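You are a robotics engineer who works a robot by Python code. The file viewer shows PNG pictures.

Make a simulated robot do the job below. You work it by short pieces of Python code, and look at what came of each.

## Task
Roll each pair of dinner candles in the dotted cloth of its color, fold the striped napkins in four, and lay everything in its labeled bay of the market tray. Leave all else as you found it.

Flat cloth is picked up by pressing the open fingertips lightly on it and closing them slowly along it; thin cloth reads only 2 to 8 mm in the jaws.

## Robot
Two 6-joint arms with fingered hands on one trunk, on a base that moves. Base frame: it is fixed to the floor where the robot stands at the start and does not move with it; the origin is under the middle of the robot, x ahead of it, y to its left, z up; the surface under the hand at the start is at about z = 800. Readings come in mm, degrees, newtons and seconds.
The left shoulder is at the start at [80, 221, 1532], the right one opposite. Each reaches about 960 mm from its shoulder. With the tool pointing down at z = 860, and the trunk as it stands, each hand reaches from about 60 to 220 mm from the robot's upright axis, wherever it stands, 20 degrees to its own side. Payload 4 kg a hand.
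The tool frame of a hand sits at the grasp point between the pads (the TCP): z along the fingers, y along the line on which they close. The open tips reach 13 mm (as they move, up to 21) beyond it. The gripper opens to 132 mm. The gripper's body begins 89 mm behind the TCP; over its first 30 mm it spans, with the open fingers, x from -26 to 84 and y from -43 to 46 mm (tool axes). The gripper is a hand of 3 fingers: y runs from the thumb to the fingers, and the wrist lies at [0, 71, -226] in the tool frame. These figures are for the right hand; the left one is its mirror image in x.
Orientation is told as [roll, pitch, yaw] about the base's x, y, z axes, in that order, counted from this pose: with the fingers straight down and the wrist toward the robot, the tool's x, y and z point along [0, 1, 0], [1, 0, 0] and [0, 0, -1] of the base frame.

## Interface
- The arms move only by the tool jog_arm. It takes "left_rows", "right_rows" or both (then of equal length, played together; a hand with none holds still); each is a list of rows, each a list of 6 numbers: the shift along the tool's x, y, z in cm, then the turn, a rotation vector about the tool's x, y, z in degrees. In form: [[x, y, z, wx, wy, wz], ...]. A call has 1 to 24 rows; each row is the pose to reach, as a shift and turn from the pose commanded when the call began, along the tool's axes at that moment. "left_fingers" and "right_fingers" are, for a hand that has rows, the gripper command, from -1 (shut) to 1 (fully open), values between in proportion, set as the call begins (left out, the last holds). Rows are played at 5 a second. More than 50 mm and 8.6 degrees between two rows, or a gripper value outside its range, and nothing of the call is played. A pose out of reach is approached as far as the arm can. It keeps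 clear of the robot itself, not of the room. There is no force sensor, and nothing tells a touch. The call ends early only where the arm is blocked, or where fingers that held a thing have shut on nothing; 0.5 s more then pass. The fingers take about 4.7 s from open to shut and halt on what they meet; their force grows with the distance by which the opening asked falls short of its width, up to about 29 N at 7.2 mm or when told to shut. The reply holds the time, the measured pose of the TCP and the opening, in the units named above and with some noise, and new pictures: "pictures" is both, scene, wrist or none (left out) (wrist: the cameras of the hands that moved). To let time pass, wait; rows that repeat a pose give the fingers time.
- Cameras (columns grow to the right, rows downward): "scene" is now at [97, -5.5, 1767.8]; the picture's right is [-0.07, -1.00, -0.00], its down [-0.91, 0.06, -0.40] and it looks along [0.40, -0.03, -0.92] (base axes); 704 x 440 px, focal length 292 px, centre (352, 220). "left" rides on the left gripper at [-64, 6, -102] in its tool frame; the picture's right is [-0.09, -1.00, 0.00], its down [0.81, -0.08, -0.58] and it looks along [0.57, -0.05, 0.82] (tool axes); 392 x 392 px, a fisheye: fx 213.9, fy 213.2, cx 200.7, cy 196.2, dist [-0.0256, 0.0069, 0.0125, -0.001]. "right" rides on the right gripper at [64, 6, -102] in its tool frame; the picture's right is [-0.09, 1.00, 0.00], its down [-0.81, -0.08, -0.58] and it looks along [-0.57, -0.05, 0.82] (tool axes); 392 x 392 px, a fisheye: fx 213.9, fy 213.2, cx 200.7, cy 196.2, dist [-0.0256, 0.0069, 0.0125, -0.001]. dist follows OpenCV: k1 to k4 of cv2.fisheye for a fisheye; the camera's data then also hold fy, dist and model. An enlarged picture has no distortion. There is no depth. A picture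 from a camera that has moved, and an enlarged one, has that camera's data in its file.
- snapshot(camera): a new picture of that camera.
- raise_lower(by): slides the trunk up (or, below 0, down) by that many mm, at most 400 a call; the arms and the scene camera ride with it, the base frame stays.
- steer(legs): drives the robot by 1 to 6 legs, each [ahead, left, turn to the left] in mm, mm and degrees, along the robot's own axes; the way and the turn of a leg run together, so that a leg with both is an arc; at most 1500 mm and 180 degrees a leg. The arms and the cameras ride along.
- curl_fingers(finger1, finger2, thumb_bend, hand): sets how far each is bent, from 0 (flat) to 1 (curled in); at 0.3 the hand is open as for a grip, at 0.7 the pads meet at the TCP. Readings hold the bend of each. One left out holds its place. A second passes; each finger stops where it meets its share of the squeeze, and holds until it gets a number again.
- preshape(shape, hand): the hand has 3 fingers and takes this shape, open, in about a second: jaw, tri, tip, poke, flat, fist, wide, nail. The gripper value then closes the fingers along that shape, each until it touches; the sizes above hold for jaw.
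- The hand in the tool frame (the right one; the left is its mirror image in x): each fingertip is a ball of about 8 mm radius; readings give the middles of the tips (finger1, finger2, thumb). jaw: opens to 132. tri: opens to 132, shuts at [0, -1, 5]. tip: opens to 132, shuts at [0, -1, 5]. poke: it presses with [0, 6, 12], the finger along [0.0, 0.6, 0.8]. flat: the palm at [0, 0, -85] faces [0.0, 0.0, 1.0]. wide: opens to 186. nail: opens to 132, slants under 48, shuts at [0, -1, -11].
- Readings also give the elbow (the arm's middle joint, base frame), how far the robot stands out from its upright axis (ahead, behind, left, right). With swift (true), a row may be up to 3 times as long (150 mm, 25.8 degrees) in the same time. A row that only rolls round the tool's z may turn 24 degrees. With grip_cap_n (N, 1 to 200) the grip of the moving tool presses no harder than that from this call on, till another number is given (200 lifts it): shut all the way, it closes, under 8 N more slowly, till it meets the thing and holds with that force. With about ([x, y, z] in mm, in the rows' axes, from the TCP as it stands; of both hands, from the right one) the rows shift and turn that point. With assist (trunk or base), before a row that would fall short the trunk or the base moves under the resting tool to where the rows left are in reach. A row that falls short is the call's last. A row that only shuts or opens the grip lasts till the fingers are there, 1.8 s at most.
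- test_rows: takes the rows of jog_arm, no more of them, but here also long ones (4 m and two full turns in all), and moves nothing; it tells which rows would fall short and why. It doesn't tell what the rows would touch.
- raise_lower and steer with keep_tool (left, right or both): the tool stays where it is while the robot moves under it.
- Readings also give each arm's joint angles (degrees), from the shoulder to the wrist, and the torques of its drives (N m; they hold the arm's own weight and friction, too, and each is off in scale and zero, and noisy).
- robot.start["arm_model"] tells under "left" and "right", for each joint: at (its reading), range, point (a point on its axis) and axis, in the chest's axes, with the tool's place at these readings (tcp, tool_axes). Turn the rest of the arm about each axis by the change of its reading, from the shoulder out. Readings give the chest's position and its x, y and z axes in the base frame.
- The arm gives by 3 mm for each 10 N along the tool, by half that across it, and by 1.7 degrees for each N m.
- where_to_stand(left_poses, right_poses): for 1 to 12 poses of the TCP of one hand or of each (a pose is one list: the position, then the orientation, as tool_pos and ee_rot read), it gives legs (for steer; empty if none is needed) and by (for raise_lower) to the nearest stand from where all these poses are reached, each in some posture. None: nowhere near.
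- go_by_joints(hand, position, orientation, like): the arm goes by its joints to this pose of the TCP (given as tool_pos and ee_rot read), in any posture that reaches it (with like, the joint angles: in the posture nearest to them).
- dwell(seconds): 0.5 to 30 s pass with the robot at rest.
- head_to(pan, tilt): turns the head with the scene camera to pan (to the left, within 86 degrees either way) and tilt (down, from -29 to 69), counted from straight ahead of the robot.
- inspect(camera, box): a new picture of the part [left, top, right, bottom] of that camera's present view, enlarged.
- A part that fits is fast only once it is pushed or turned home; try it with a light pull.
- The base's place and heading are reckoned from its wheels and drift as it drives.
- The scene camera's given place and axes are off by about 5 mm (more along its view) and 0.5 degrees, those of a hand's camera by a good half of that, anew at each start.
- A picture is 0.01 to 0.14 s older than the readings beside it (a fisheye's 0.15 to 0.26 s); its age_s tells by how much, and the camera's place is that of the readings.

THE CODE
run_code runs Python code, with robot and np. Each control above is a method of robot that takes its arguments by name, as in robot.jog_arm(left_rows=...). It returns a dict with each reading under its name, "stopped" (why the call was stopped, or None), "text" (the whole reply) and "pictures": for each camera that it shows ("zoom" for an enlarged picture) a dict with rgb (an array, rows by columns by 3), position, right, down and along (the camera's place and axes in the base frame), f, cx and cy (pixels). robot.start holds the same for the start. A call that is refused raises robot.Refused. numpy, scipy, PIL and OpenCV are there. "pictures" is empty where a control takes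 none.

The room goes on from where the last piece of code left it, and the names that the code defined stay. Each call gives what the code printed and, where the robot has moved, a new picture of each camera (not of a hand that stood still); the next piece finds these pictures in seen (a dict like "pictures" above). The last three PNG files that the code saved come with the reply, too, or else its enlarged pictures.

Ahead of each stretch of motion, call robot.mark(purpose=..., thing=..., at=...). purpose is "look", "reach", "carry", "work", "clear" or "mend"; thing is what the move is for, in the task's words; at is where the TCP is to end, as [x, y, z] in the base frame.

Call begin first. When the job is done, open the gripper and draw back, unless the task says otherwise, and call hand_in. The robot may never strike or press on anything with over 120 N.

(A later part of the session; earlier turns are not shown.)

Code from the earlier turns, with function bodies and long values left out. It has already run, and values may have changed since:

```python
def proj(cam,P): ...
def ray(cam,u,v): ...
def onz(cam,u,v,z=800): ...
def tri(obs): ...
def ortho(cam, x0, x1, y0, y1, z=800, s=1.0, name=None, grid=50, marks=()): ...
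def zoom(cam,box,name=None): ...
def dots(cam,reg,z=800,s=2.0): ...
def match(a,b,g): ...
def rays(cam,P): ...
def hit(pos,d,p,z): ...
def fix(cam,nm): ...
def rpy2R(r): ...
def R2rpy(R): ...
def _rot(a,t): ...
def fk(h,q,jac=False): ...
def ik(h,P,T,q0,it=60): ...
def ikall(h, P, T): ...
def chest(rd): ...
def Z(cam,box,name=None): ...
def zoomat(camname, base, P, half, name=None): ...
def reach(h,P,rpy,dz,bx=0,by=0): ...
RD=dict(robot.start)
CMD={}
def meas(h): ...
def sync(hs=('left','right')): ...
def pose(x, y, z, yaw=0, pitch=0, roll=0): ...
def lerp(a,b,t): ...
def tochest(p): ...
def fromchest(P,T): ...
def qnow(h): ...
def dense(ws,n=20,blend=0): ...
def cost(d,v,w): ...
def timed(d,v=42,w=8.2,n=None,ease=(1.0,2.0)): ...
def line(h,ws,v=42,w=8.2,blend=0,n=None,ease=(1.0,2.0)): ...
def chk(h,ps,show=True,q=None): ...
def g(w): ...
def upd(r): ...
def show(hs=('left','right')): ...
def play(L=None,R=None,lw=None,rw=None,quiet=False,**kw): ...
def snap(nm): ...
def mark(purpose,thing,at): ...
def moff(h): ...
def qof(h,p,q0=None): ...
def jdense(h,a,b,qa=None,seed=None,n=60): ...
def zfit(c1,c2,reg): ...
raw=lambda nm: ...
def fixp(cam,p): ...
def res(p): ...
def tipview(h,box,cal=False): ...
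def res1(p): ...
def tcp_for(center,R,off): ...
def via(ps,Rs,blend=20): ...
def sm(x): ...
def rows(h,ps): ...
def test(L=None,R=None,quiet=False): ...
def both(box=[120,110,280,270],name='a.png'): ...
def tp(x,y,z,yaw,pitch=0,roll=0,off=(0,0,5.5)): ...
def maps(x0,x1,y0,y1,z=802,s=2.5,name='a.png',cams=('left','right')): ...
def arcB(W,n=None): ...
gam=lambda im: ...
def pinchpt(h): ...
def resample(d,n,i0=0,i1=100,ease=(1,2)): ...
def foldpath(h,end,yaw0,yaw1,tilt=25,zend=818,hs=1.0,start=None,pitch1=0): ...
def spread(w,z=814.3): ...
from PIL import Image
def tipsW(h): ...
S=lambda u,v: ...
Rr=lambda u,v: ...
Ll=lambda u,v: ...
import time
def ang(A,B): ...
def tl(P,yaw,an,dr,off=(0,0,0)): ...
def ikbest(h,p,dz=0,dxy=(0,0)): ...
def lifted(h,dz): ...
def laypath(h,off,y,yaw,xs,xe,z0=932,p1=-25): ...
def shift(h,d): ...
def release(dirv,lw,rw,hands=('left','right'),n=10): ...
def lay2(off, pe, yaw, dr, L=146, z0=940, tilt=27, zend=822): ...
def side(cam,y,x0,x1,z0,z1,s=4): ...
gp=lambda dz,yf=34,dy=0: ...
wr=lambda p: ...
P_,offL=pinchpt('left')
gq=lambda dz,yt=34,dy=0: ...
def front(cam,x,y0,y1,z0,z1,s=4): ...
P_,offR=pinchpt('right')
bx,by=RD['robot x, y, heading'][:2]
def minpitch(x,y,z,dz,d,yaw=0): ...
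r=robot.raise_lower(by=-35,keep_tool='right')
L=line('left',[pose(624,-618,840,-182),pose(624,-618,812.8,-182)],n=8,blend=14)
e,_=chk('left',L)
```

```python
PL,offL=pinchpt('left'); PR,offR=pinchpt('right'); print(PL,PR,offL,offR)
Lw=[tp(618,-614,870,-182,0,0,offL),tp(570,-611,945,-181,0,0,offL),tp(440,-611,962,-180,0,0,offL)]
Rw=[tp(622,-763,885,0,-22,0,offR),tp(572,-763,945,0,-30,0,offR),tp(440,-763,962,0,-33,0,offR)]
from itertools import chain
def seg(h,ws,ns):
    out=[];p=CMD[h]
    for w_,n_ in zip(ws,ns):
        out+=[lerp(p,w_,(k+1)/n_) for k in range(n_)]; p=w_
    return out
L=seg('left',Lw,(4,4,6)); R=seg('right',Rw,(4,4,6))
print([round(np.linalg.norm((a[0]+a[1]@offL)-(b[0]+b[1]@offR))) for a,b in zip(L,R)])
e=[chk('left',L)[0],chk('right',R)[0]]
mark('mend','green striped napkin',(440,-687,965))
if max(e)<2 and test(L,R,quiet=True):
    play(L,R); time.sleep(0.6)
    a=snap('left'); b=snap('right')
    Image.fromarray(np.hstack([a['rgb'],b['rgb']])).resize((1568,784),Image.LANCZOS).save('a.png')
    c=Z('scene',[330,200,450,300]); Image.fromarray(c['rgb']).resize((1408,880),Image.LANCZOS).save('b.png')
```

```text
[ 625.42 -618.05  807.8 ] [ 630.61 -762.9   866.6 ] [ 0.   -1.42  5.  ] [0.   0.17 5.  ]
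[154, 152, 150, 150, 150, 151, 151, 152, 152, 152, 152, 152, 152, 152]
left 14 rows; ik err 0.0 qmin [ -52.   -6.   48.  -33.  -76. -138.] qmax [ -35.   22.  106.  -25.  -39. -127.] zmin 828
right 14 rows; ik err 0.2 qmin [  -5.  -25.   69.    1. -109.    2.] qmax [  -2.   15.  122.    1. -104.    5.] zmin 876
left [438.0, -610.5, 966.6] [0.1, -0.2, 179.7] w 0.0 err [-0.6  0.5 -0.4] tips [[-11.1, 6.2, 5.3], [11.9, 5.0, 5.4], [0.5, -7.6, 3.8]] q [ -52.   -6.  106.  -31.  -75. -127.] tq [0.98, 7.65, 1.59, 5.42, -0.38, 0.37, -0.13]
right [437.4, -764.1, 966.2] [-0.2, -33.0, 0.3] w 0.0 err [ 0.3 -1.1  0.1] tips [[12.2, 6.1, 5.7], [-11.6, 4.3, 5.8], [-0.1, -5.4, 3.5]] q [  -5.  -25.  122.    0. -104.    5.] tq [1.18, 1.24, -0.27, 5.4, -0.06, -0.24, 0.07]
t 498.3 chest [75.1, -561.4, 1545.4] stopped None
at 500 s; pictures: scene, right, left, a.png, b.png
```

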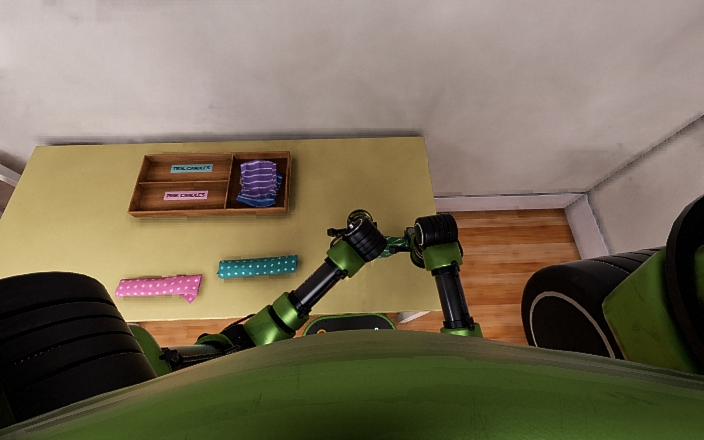

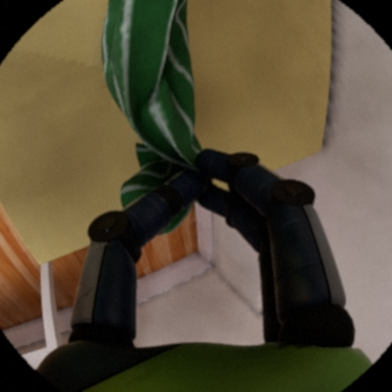

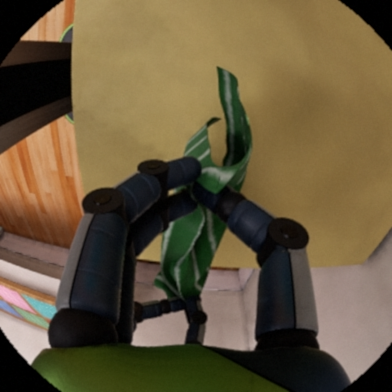

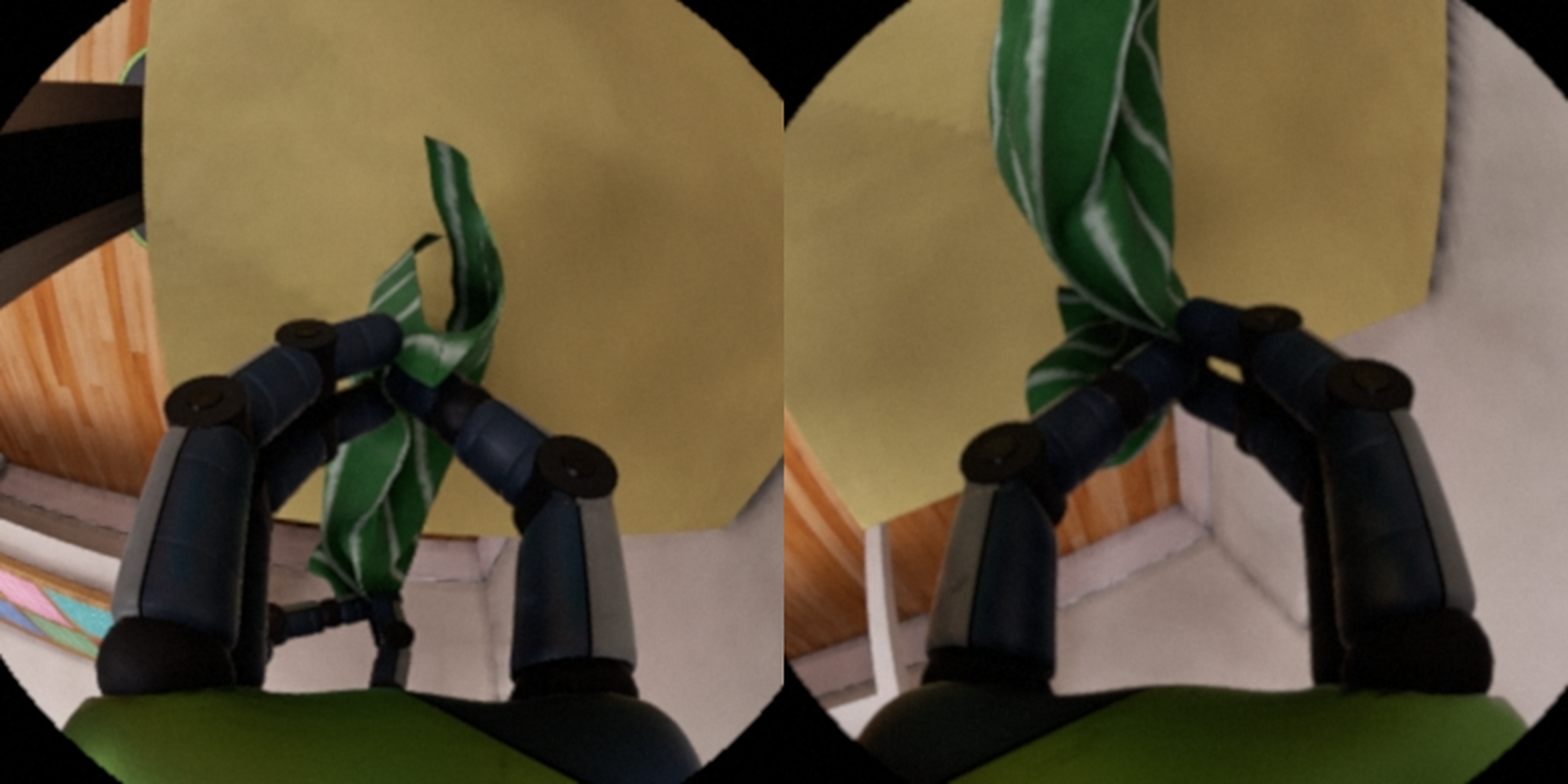

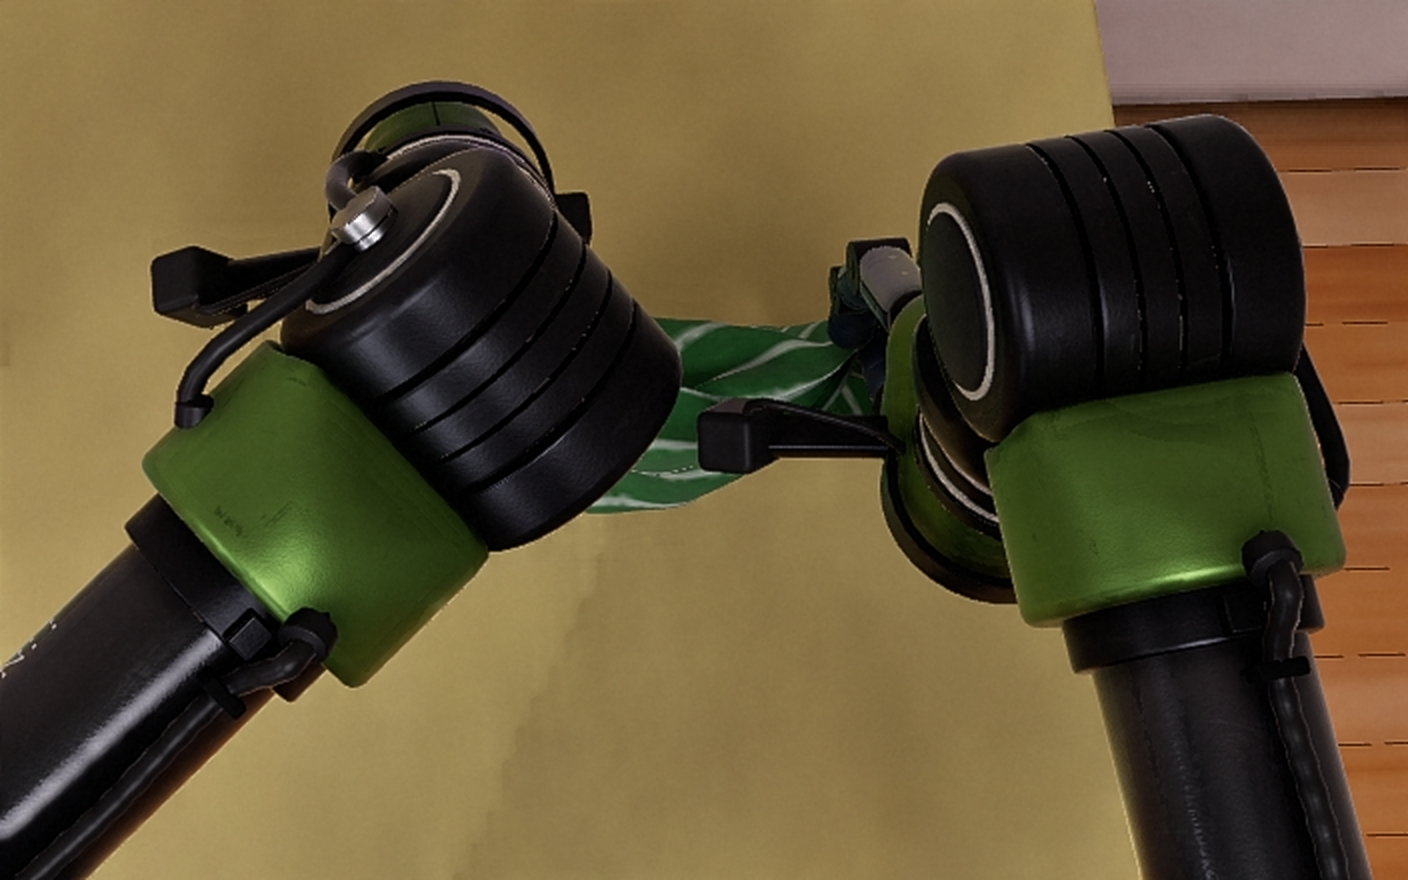

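```python
Lw=[tp(448,-608,938,-180,0,0,offL),tp(498,-607,901,-180,6,0,offL),tp(570,-607,833,-180,14,0,offL),tp(598,-607,822,-180,16,0,offL)]
Rw=[tp(448,-765,938,0,-30,0,offR),tp(498,-765,901,0,-24,0,offR),tp(570,-765,833,0,-6,0,offR),tp(598,-765,822,0,-2,0,offR)]
L=seg('left',Lw,(2,3,5,3)); R=seg('right',Rw,(2,3,5,3))
e=[chk('left',L)[0],chk('right',R)[0]]
mark('mend','green striped napkin',(598,-686,827))
if max(e)<2 and test(L,R,quiet=True):
    play(L,R)
    c0=snap('left'); cr=snap('right'); b=Z('scene',[310,160,450,290])
    Image.fromarray(np.hstack([ortho(c,400,680,-880,-530,806,1.45,None,20,marks=[pinchpt('right')[0],pinchpt('left')[0]]) for c in (b,c0,cr)])).save('a.png')
    Image.fromarray(b['rgb']).resize((1408,880),Image.LANCZOS).save('b.png')
```

```text
left 13 rows; ik err 0.3 qmin [ -51.   -5.   38.  -31.  -74. -139.] qmax [ -31.   29.  104.  -17.  -47. -126.] zmin 827
right 13 rows; ik err 0.3 qmin [  -4.  -23.   36.    1. -111.    2.] qmax [  -2.   29.  119.    1. -103.    4.] zmin 827
left [596.9, -607.1, 826.9] [0.0, -15.8, 179.9] w 0.0 err [-1.1 -0.1 -0.3] tips [[-11.5, 5.6, 4.1], [11.9, 5.0, 5.4], [0.5, -7.6, 3.8]] q [ -32.   28.   40.  -17.  -48. -139.] tq [0.3, 17.62, 0.91, 5.18, -0.15, 0.46, 0.12]
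right [597.4, -765.6, 826.8] [0.1, -2.2, 0.1] w 0.0 err [-0.3 -0.6 -0.2] tips [[12.3, 6.6, 5.1], [-11.5, 4.5, 6.9], [-0.1, -5.4, 3.5]] q [  -2.   28.   38.    1. -104.    2.] tq [0.55, 17.66, -0.09, 3.95, -0.01, -0.79, 0.1]
t 503.3 chest [76.9, -561.6, 1545.4] stopped None
at 503 s; pictures: scene, right, left, a.png, b.png
```

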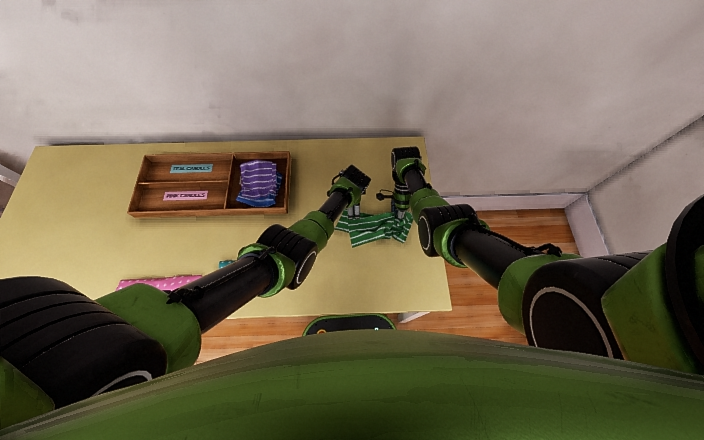

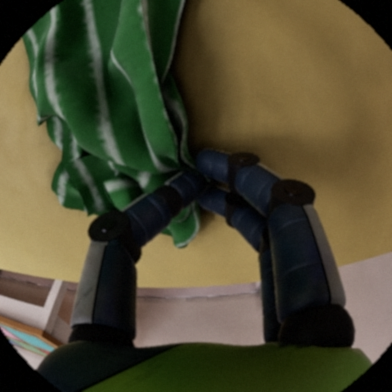

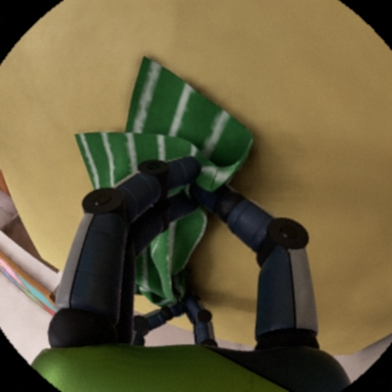

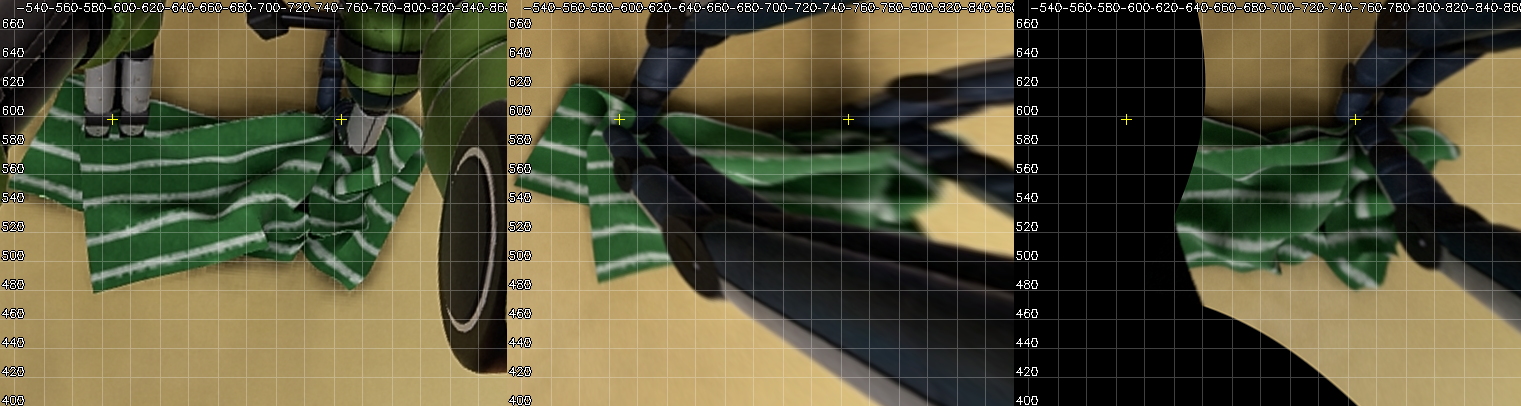

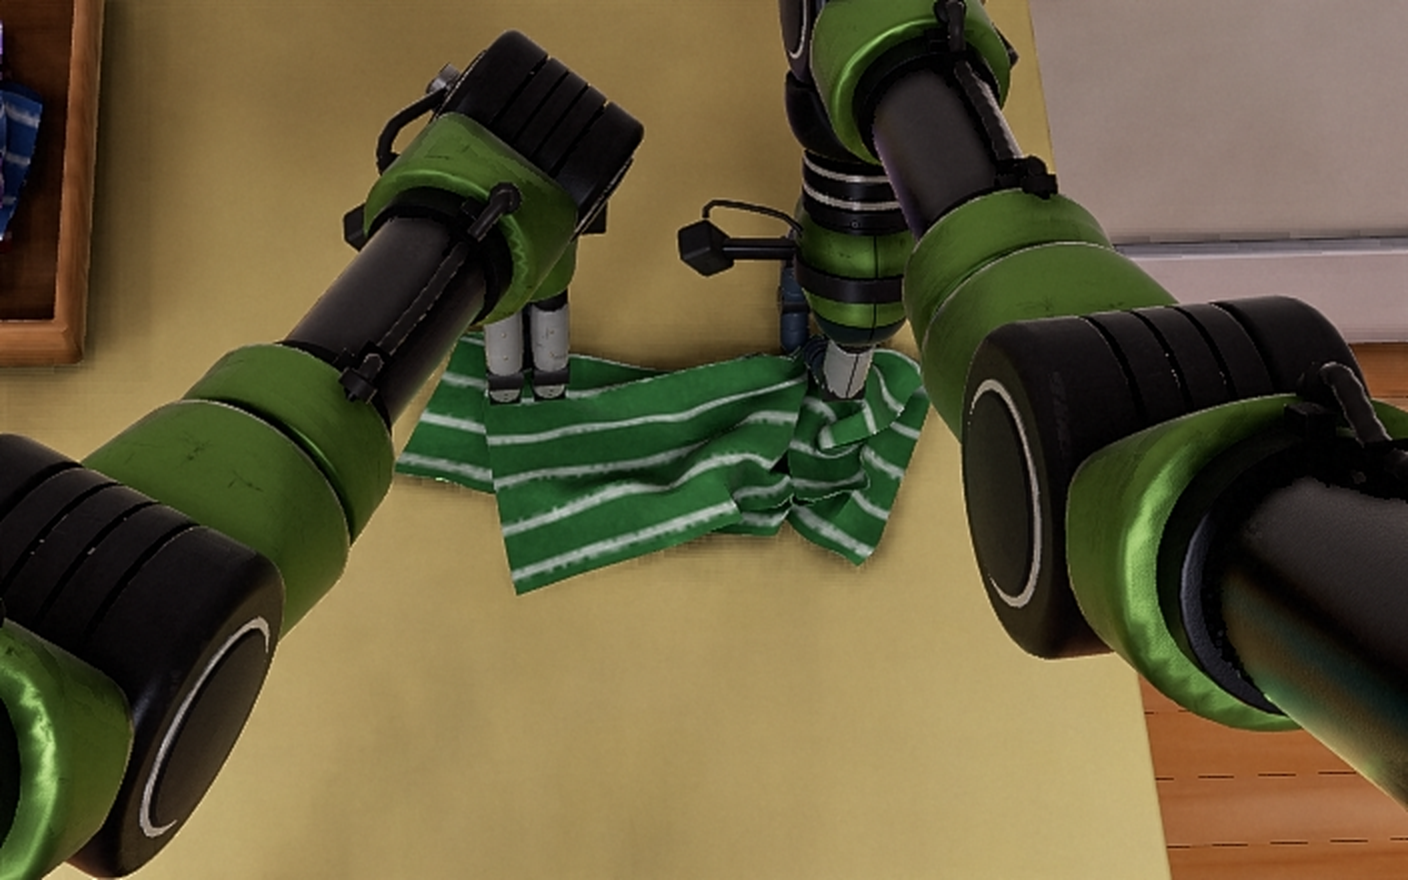

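```python
mark('clear','green striped napkin',(625,-686,880))
Lw=[tp(608,-607,829,-180,15,0,offL),tp(624,-607,841,-180,10,0,offL),tp(628,-600,878,-180,2,0,offL)]
Rw=[tp(608,-767,829,0,-5,0,offR),tp(624,-772,841,0,-12,0,offR),tp(628,-780,878,0,-20,0,offR)]
L=[shift('left',[1,0,1])]*2+seg('left',Lw,(3,3,3)); R=[shift('right',[1,0,1])]*2+seg('right',Rw,(3,3,3))
e=[chk('left',L)[0],chk('right',R)[0]]
if max(e)<2 and test(L,R,quiet=True):
    play(L,R,lw=46,rw=46)
    c0=snap('left'); cr=snap('right'); b=Z('scene',[320,180,430,270])
    Image.fromarray(ortho(b,440,680,-880,-510,806,3.6,None,20,marks=[pinchpt('right')[0],pinchpt('left')[0]])).save('a.png')
    Image.fromarray(np.hstack([c0['rgb'],cr['rgb']])).resize((1568,784),Image.LANCZOS).save('b.png')
```

```text
left 11 rows; ik err 0.2 qmin [ -32.   18.   39.  -25.  -51. -140.] qmax [ -31.   29.   64.  -17.  -48. -137.] zmin 828
right 11 rows; ik err 0.1 qmin [  -2.   13.   37.    0. -105.    0.] qmax [  -0.   28.   71.    1. -103.    2.] zmin 828
left [626.3, -599.9, 882.7] [-0.3, -2.2, 180.0] w 46.0 err [-0.5  0.1 -0.3] tips [[-12.3, 30.8, 4.1], [12.8, 31.5, 5.1], [-0.5, -31.6, 3.9]] q [ -32.   18.   64.  -25.  -51. -137.] tq [-0.04, 14.34, 0.5, 5.44, -0.29, 0.36, -0.05]
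right [626.1, -781.7, 882.2] [0.2, -19.8, 0.0] w 46.4 err [-0.  -1.7 -0.4] tips [[12.6, 30.8, 4.3], [-12.3, 31.3, 4.8], [0.3, -32.2, 3.3]] q [  -0.   13.   71.    0. -105.   -0.] tq [0.69, 14.46, -0.31, 4.67, -0.12, -0.48, 0.08]
t 506.1 chest [76.8, -561.7, 1545.4] stopped None
at 506 s; pictures: scene, right, left, a.png, b.png
```

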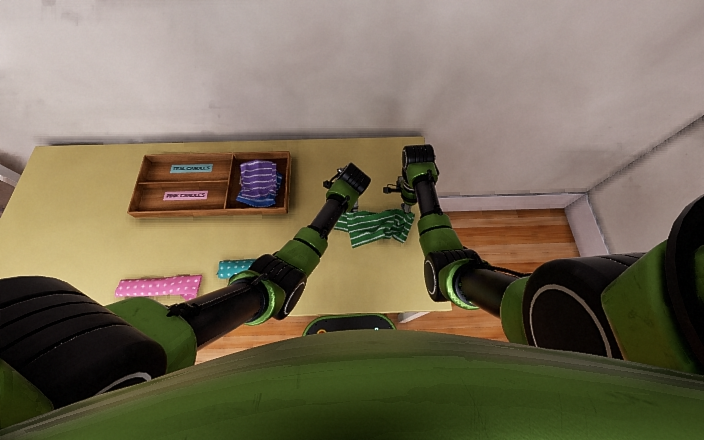

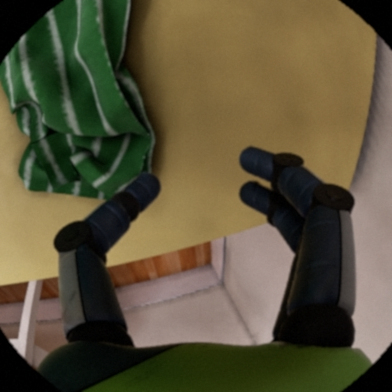

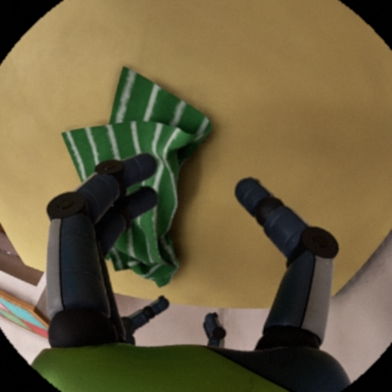

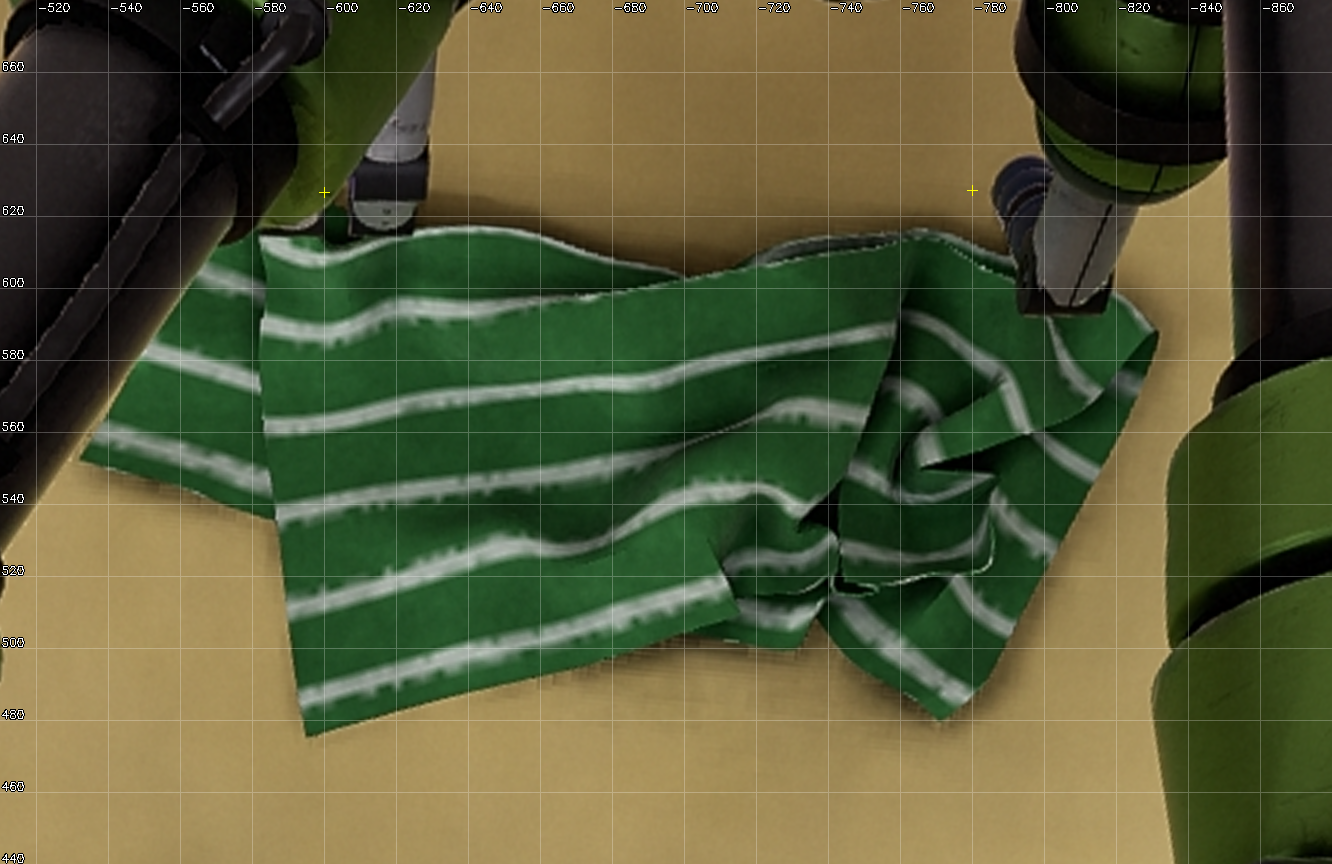

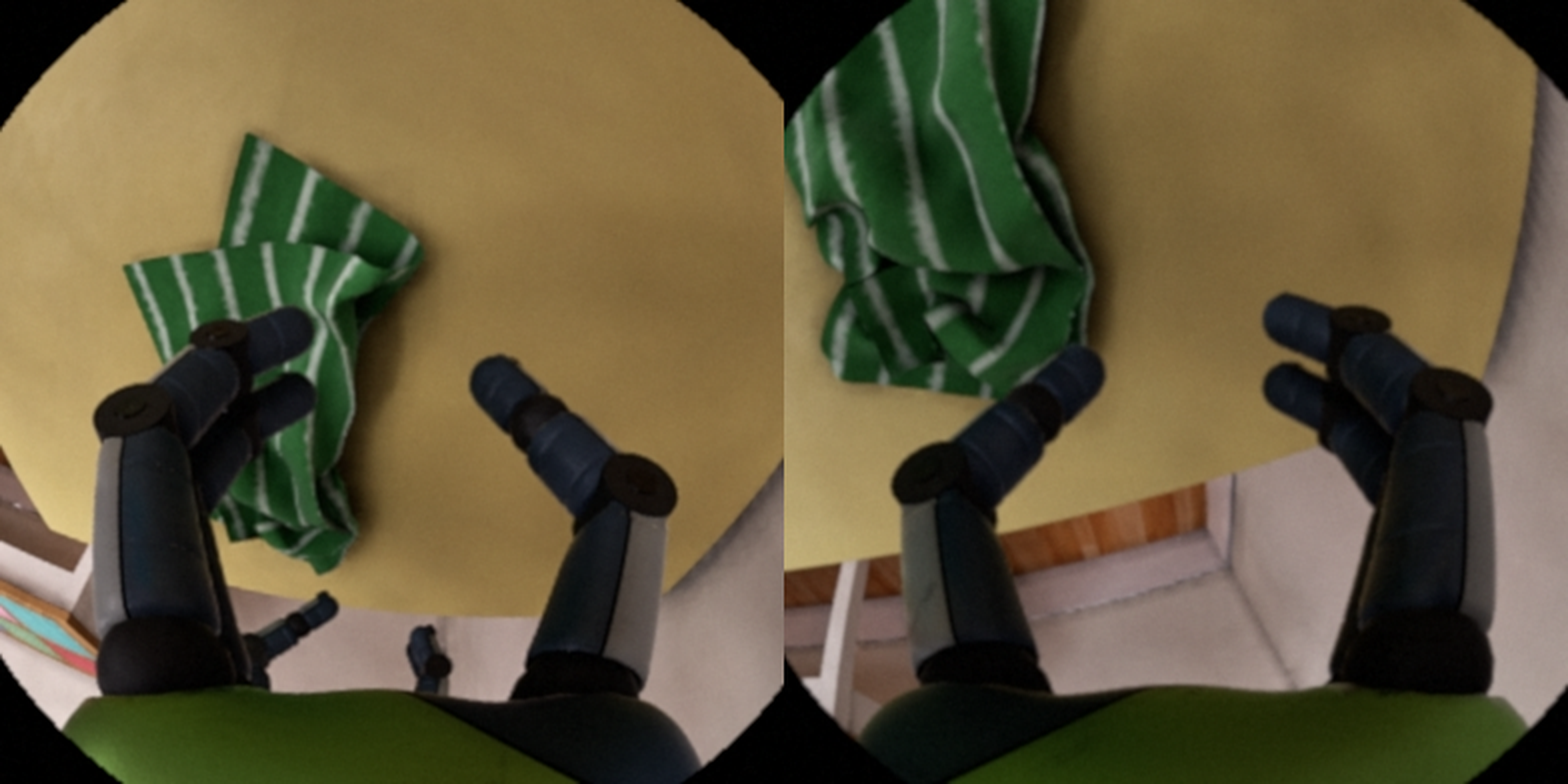

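```python
cz=Z('left',[50,55,230,200]); b=Z('scene',[325,195,385,255])
Image.fromarray(np.hstack([ortho(c,450,650,-690,-510,803,4.0,None,20) for c in (cz,b)])).save('a.png')
print(ikbest('right',pose(504,-624,813,104)),ikbest('left',pose(578,-565,813,-120)))
for h,p in (('left',tp(375,-480,1075,-180,0,0,offL)),('right',tp(375,-712,1075,178,0,0,offR)),('left',tp(665,-480,822,-180,10,0,offL)),('right',tp(665,-712,822,178,10,0,offR))): print(h,ikbest(h,p))
```

```text
[[-34, 8, 65, -37, -89, -64]] [[-36, 24, 42, -41, -75, -69]]
left [[-43, -24, 141, -26, -86, -142]]
right [[-26, -31, 145, -18, -78, -154]]
left [[-16, 25, 44, -12, -41, -156]]
right [[-9, 22, 48, -8, -41, -165]]
at 506 s; pictures: a.png
```

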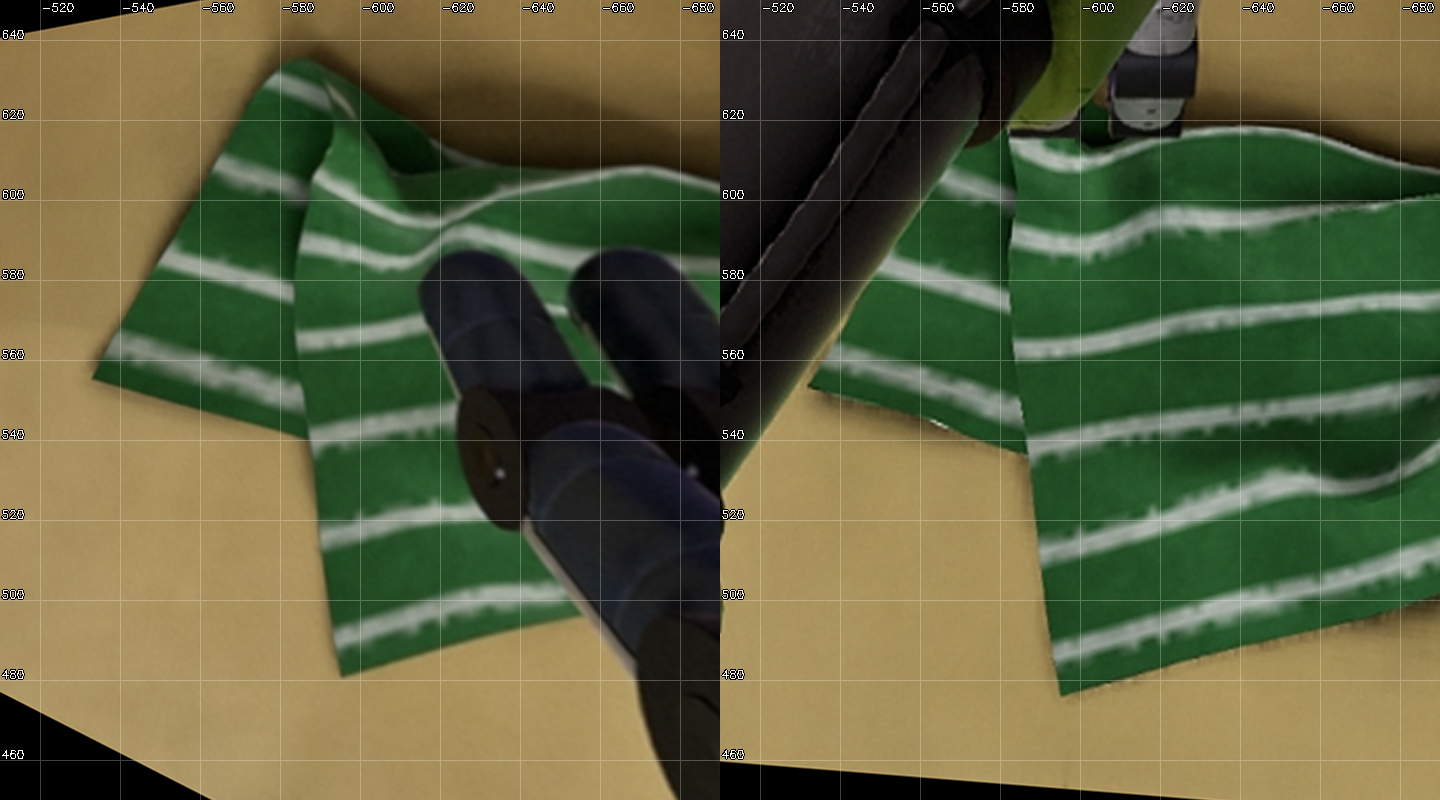

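```python
mark('mend','green striped napkin',(508,-625,813))
R=line('right',[pose(565,-715,885,55,-16),pose(508,-625,842,102),pose(508,-625,812.8,102)],v=30,blend=20)
L=line('left',[pose(610,-385,905,-135)],n=8)
e=[chk('left',L)[0],chk('right',R)[0]]
Lp=L+[L[-1]]*(len(R)-len(L)); print('wrist distance',min(np.linalg.norm(wr(a)-wr(b)) for a,b in zip(Lp,R)).round())
if max(e)<2 and test(L,R,quiet=True):
    play(L,R,lw=31,rw=33)
    c1=Z('right',[90,80,310,300])
    play(R=[R[-1]]*2,rw=0,grip_cap_n=15)
    c2=Z('right',[90,80,310,300])
    Image.fromarray(np.hstack([c1['rgb'],c2['rgb']])).resize((1568,784),Image.LANCZOS).save('c.png')
```

```text
left 8 rows; ik err 0.1 qmin [ -31.    6.   66.  -36.  -70. -135.] qmax [ -13.   16.   84.  -26.  -53. -115.] zmin 885
right 16 rows; ik err 0.2 qmin [ -34.    5.   64.  -37. -106.  -66.] qmax [ -1.  13.  81.  -2. -90.  -2.] zmin 813
wrist distance 157.0
left [609.1, -384.2, 904.9] [-0.1, 0.2, -135.1] w 30.9 err [-0.9  0.8 -0.1] tips [[-11.9, 23.4, 5.1], [12.6, 23.4, 5.4], [-0.2, -25.0, 5.1]] q [ -13.    6.   83.  -36.  -69. -115.] tq [0.69, 11.54, 1.16, 6.04, -0.46, 0.28, 0.05]
right [508.1, -625.1, 815.3] [-0.3, 0.3, 102.0] w 32.6 err [ 0.1 -0.1  2.5] tips [[11.8, 24.4, 4.8], [-12.7, 24.6, 5.4], [-0.3, -26.8, 4.2]] q [-34.   8.  64. -37. -90. -62.] tq [0.43, 9.85, -0.24, 3.28, 0.32, 0.3, 0.13]
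t 510.0 chest [75.2, -560.4, 1545.5] stopped None
right [509.1, -623.9, 815.2] [0.0, -0.1, 102.1] w 0.0 err [1.1 1.1 2.4] tips [[12.2, 5.4, 5.2], [-12.1, 3.9, 3.8], [-0.4, -8.3, 3.6]] q [-34.   9.  64. -37. -90. -62.] tq [1.14, 8.9, -0.2, 2.68, -0.25, -0.41, 0.0]
t 512.6 chest [75.6, -559.8, 1545.4] stopped None
at 513 s; pictures: scene, right, left, c.png
```

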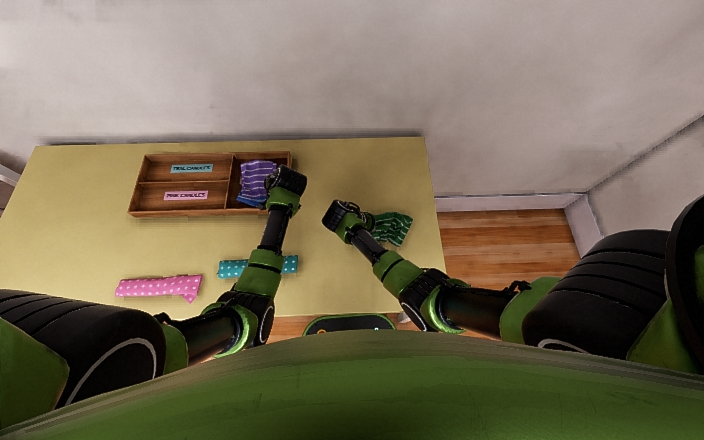

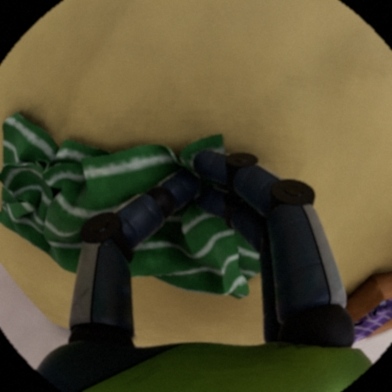

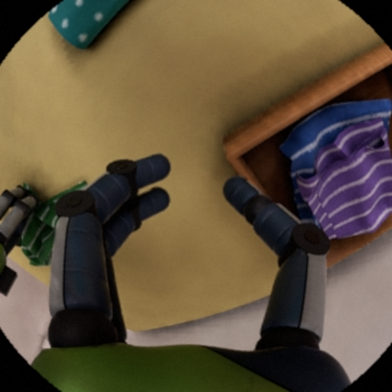

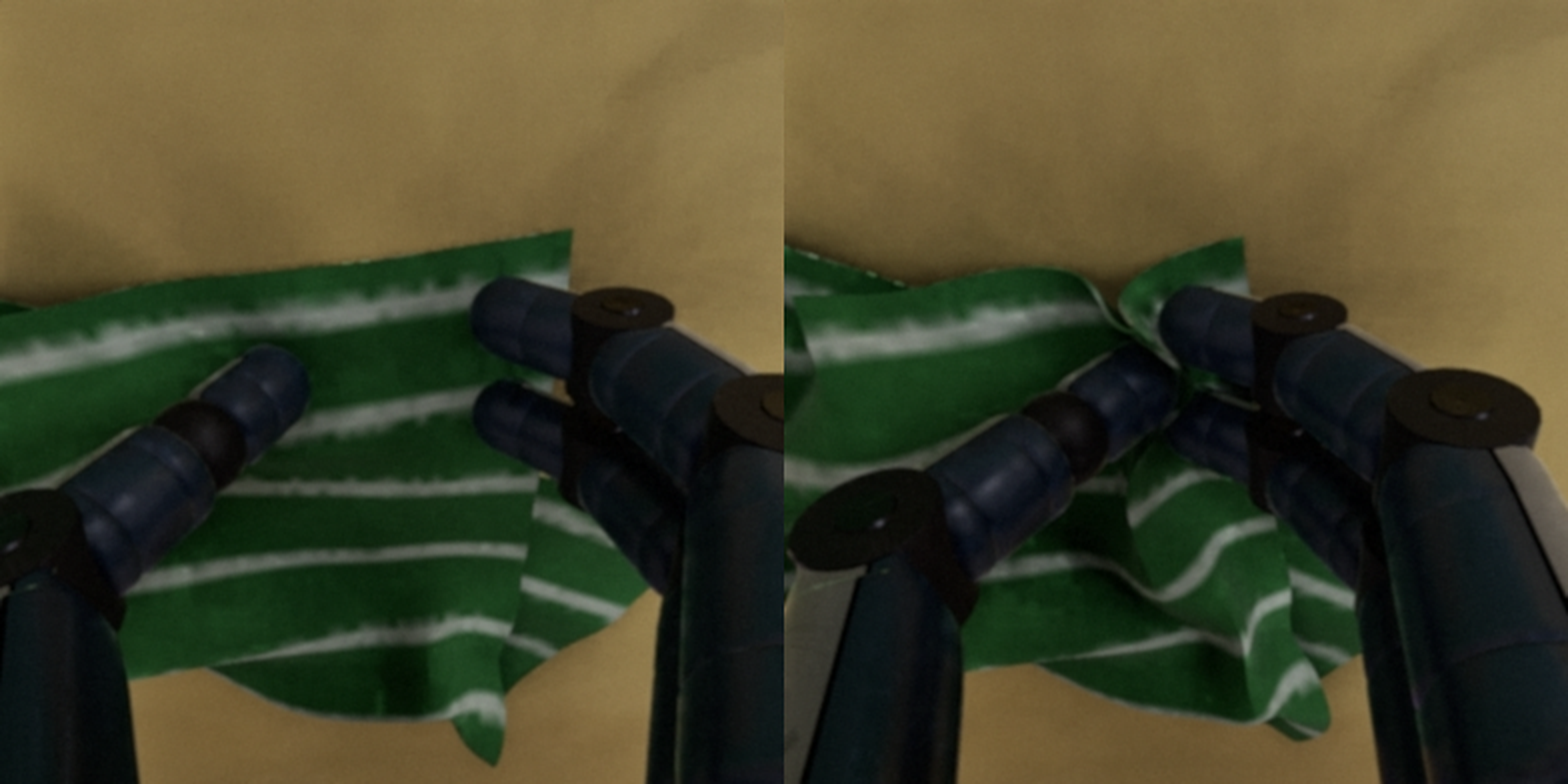

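```python
PR,offR=pinchpt('right'); print(PR,offR)
mark('mend','green striped napkin',(580,-565,860))
R=line('right',[tp(515,-640,845,108,0,4,offR),tp(545,-712,866,155,0,22,offR)],v=20,blend=15)
L=[CMD['left']]*4+line('left',[pose(590,-535,868,-122)],n=len(R)-4)
e=[chk('left',L)[0],chk('right',R)[0]]
print('wrist distance',min(np.linalg.norm(wr(a)-wr(b)) for a,b in zip(L,R)).round())
if max(e)<2 and test(L,R,quiet=True):
    play(L,R)
    cz=snap('left')
    ortho(cz,480,680,-700,-480,803,4.0,'a.png',20,marks=[pinchpt('left')[0]])
```

```text
[ 508.38 -626.79  807.8 ] [ 0.   -1.83  5.  ]
left 10 rows; ik err 0.2 qmin [ -33.    6.   62.  -40.  -82. -115.] qmax [-13.  17.  83. -36. -70. -82.] zmin 868
right 10 rows; ik err 0.1 qmin [ -33.   -8.   67.  -36.  -89. -147.] qmax [ -2.   7.  91.   1. -48. -65.] zmin 822
wrist distance 166.0
left [589.6, -535.1, 868.1] [-0.1, 0.1, -122.1] w 30.9 err [-0.4 -0.1  0.1] tips [[-11.9, 23.4, 5.1], [12.6, 23.4, 5.4], [-0.2, -25.0, 5.1]] q [-33.  16.  63. -41. -82. -82.] tq [0.52, 15.07, 1.73, 5.43, -0.49, 0.18, -0.1]
right [543.7, -714.6, 871.1] [-20.2, -9.2, 156.4] w 0.0 err [ 0.4 -1.4  0.2] tips [[12.7, 4.5, 4.9], [-12.1, 3.9, 3.8], [-0.4, -8.3, 3.6]] q [  -2.   -8.   91.    1.  -48. -146.] tq [0.84, 7.62, -0.22, 5.1, -0.05, 0.54, 0.19]
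t 515.1 chest [76.3, -561.6, 1545.4] stopped None
at 515 s; pictures: scene, right, left, a.png
```

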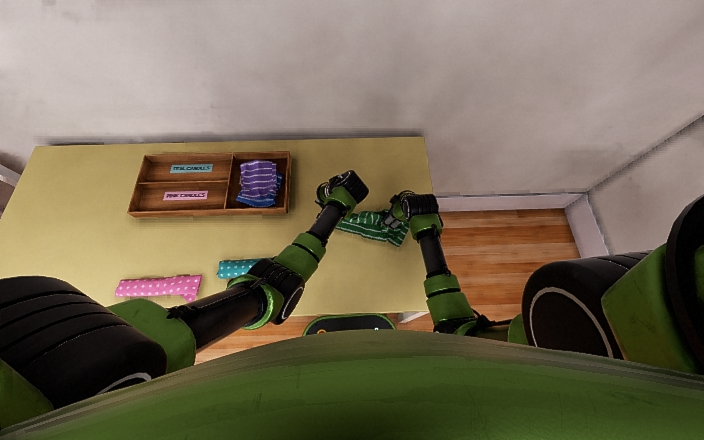

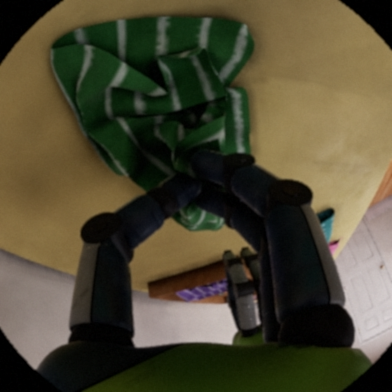

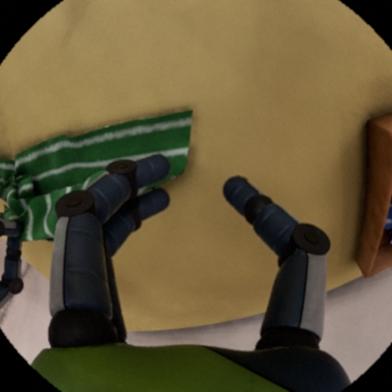

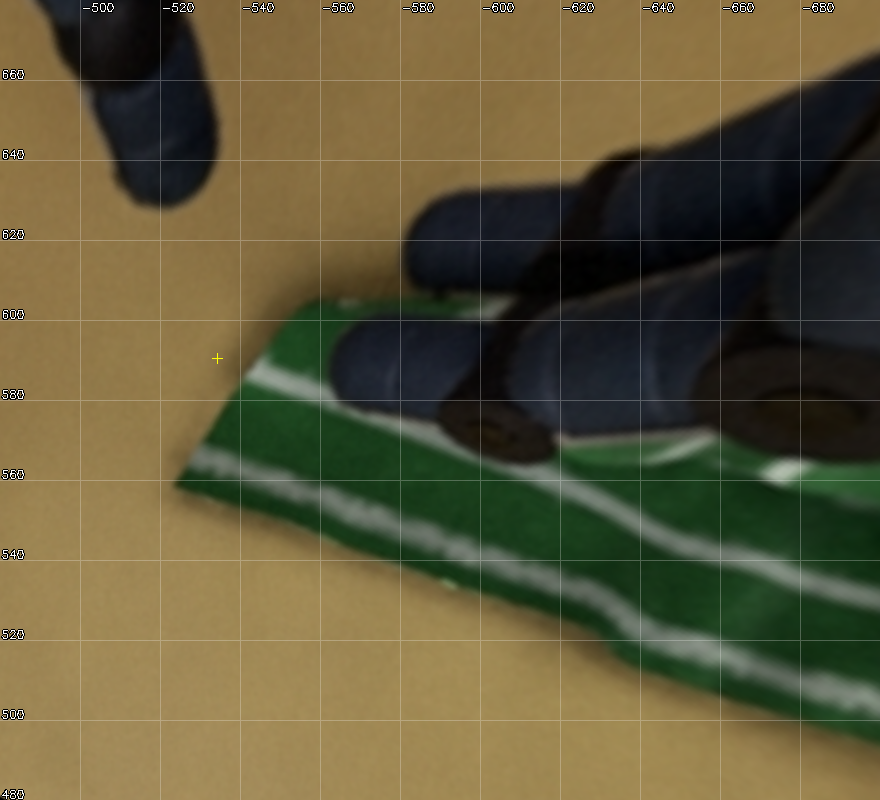

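```python
b=Z('scene',[325,195,405,255]); Image.fromarray(b['rgb']).resize((1408,880),Image.LANCZOS).save('b.png')
c=Z('left',[10,90,220,260]); Image.fromarray(c['rgb']).resize((1000,1000),Image.LANCZOS).save('c.png')
```

```text
at 515 s; pictures: b.png, c.png
```

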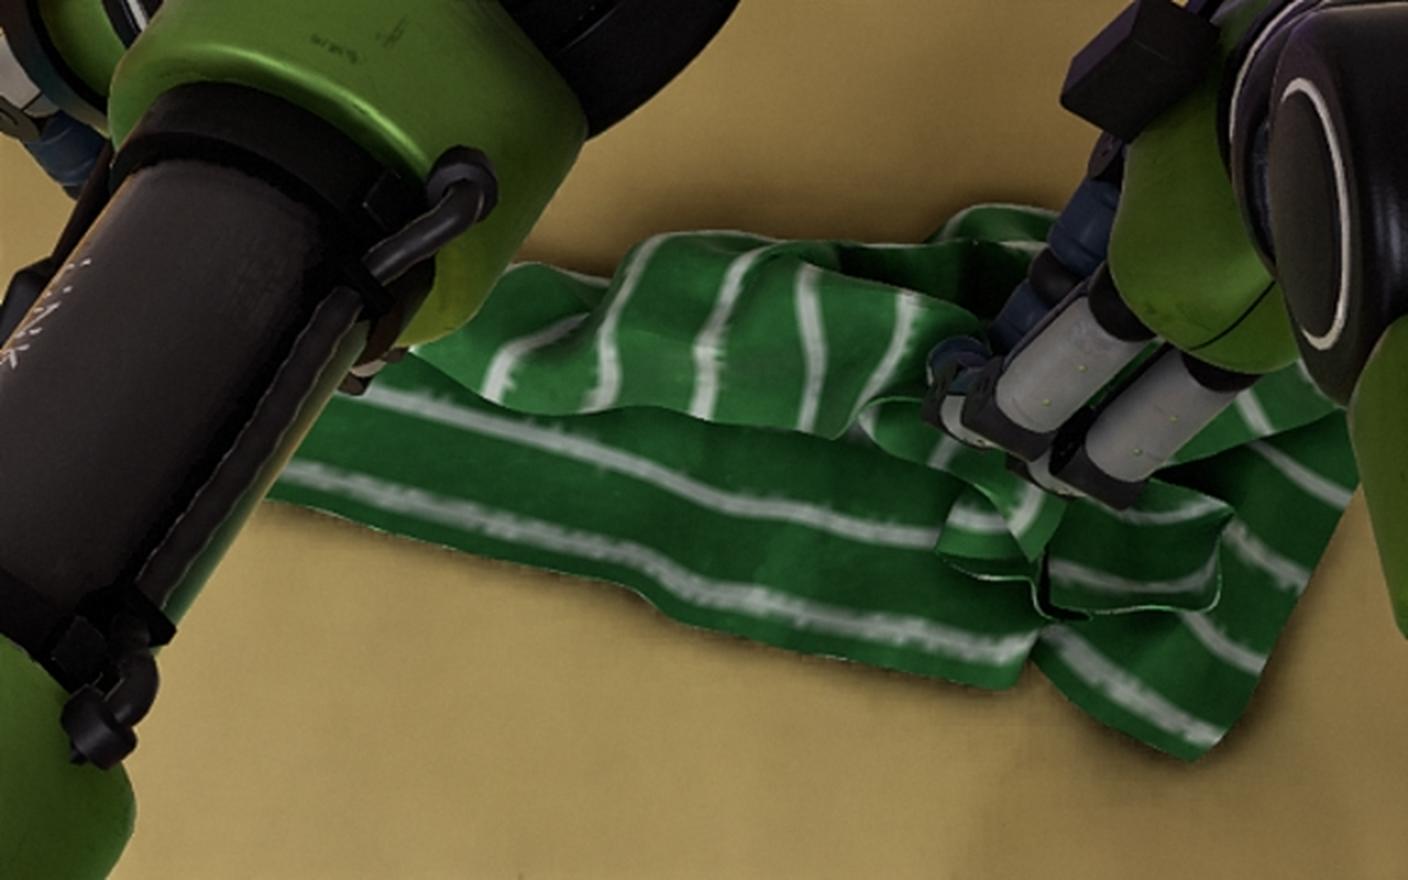

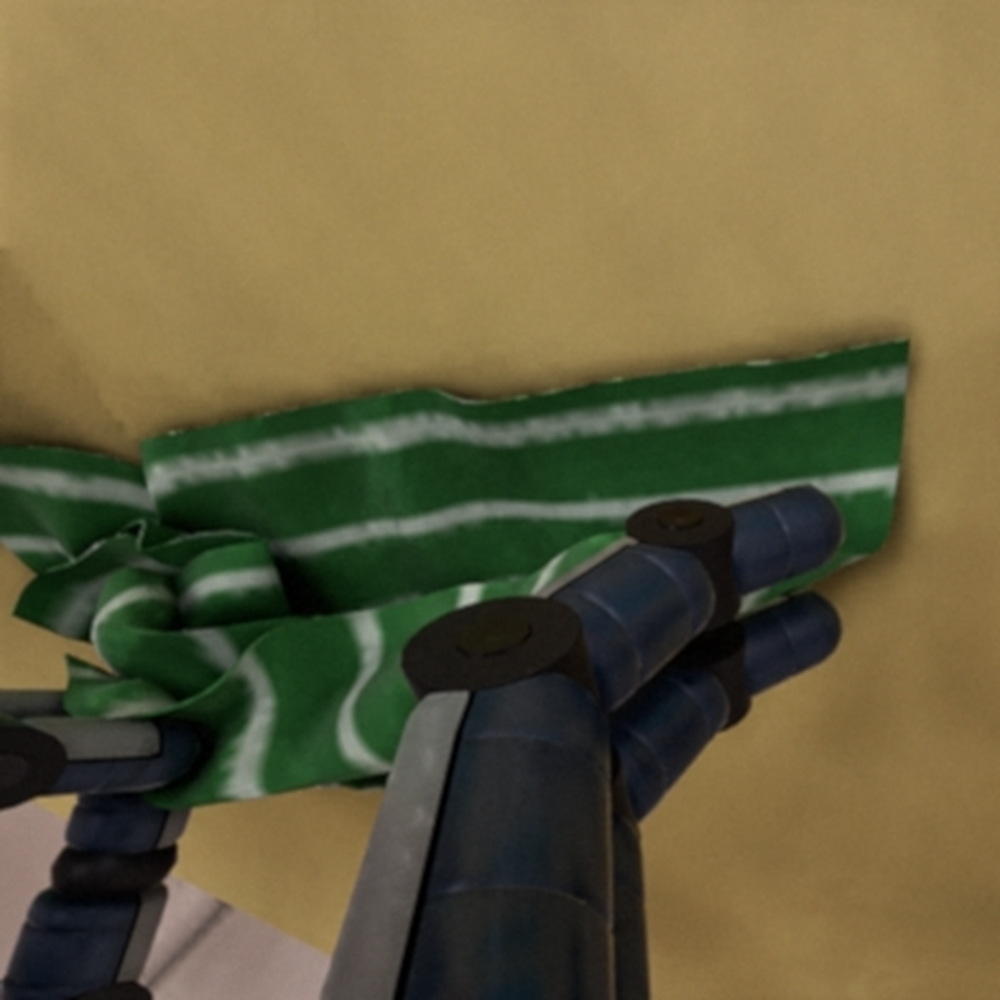

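```python
mark('mend','green striped napkin',(563.5,-568,813))
L=line('left',[pose(564,-567,838,-112),pose(563.5,-568,812.8,-112)],n=7,blend=12)
e=chk('left',L)[0]
if e<2 and test(L=L,quiet=True):
    play(L)
    c1=Z('left',[90,80,310,300])
    play(L=[L[-1]]*2,lw=0,grip_cap_n=15)
    c2=Z('left',[90,80,310,300])
    Image.fromarray(np.hstack([c1['rgb'],c2['rgb']])).resize((1568,784),Image.LANCZOS).save('c.png')
```

```text
left 7 rows; ik err 0.2 qmin [-37.  17.  41. -40. -85. -80.] qmax [-33.  24.  61. -39. -81. -63.] zmin 813
left [563.7, -567.8, 815.1] [0.1, 0.3, -111.8] w 31.5 err [0.2 0.2 2.3] tips [[-11.9, 23.4, 5.1], [12.6, 23.4, 5.4], [-0.2, -24.8, 4.3]] q [-38.  24.  41. -39. -81. -62.] tq [0.18, 12.41, 1.69, 3.63, 0.23, 0.6, 0.03]
t 517.2 chest [75.1, -561.4, 1545.5] stopped None
left [564.1, -567.9, 814.7] [0.1, 0.0, -111.9] w 0.0 err [0.6 0.1 1.9] tips [[-11.9, 4.3, 3.7], [12.0, 4.4, 4.6], [0.7, -8.1, 2.9]] q [-37.  24.  42. -39. -81. -62.] tq [0.11, 12.08, 0.96, 4.43, 0.11, 0.09, -0.09]
t 519.5 chest [75.8, -561.3, 1545.4] stopped None
at 520 s; pictures: scene, left, c.png
```

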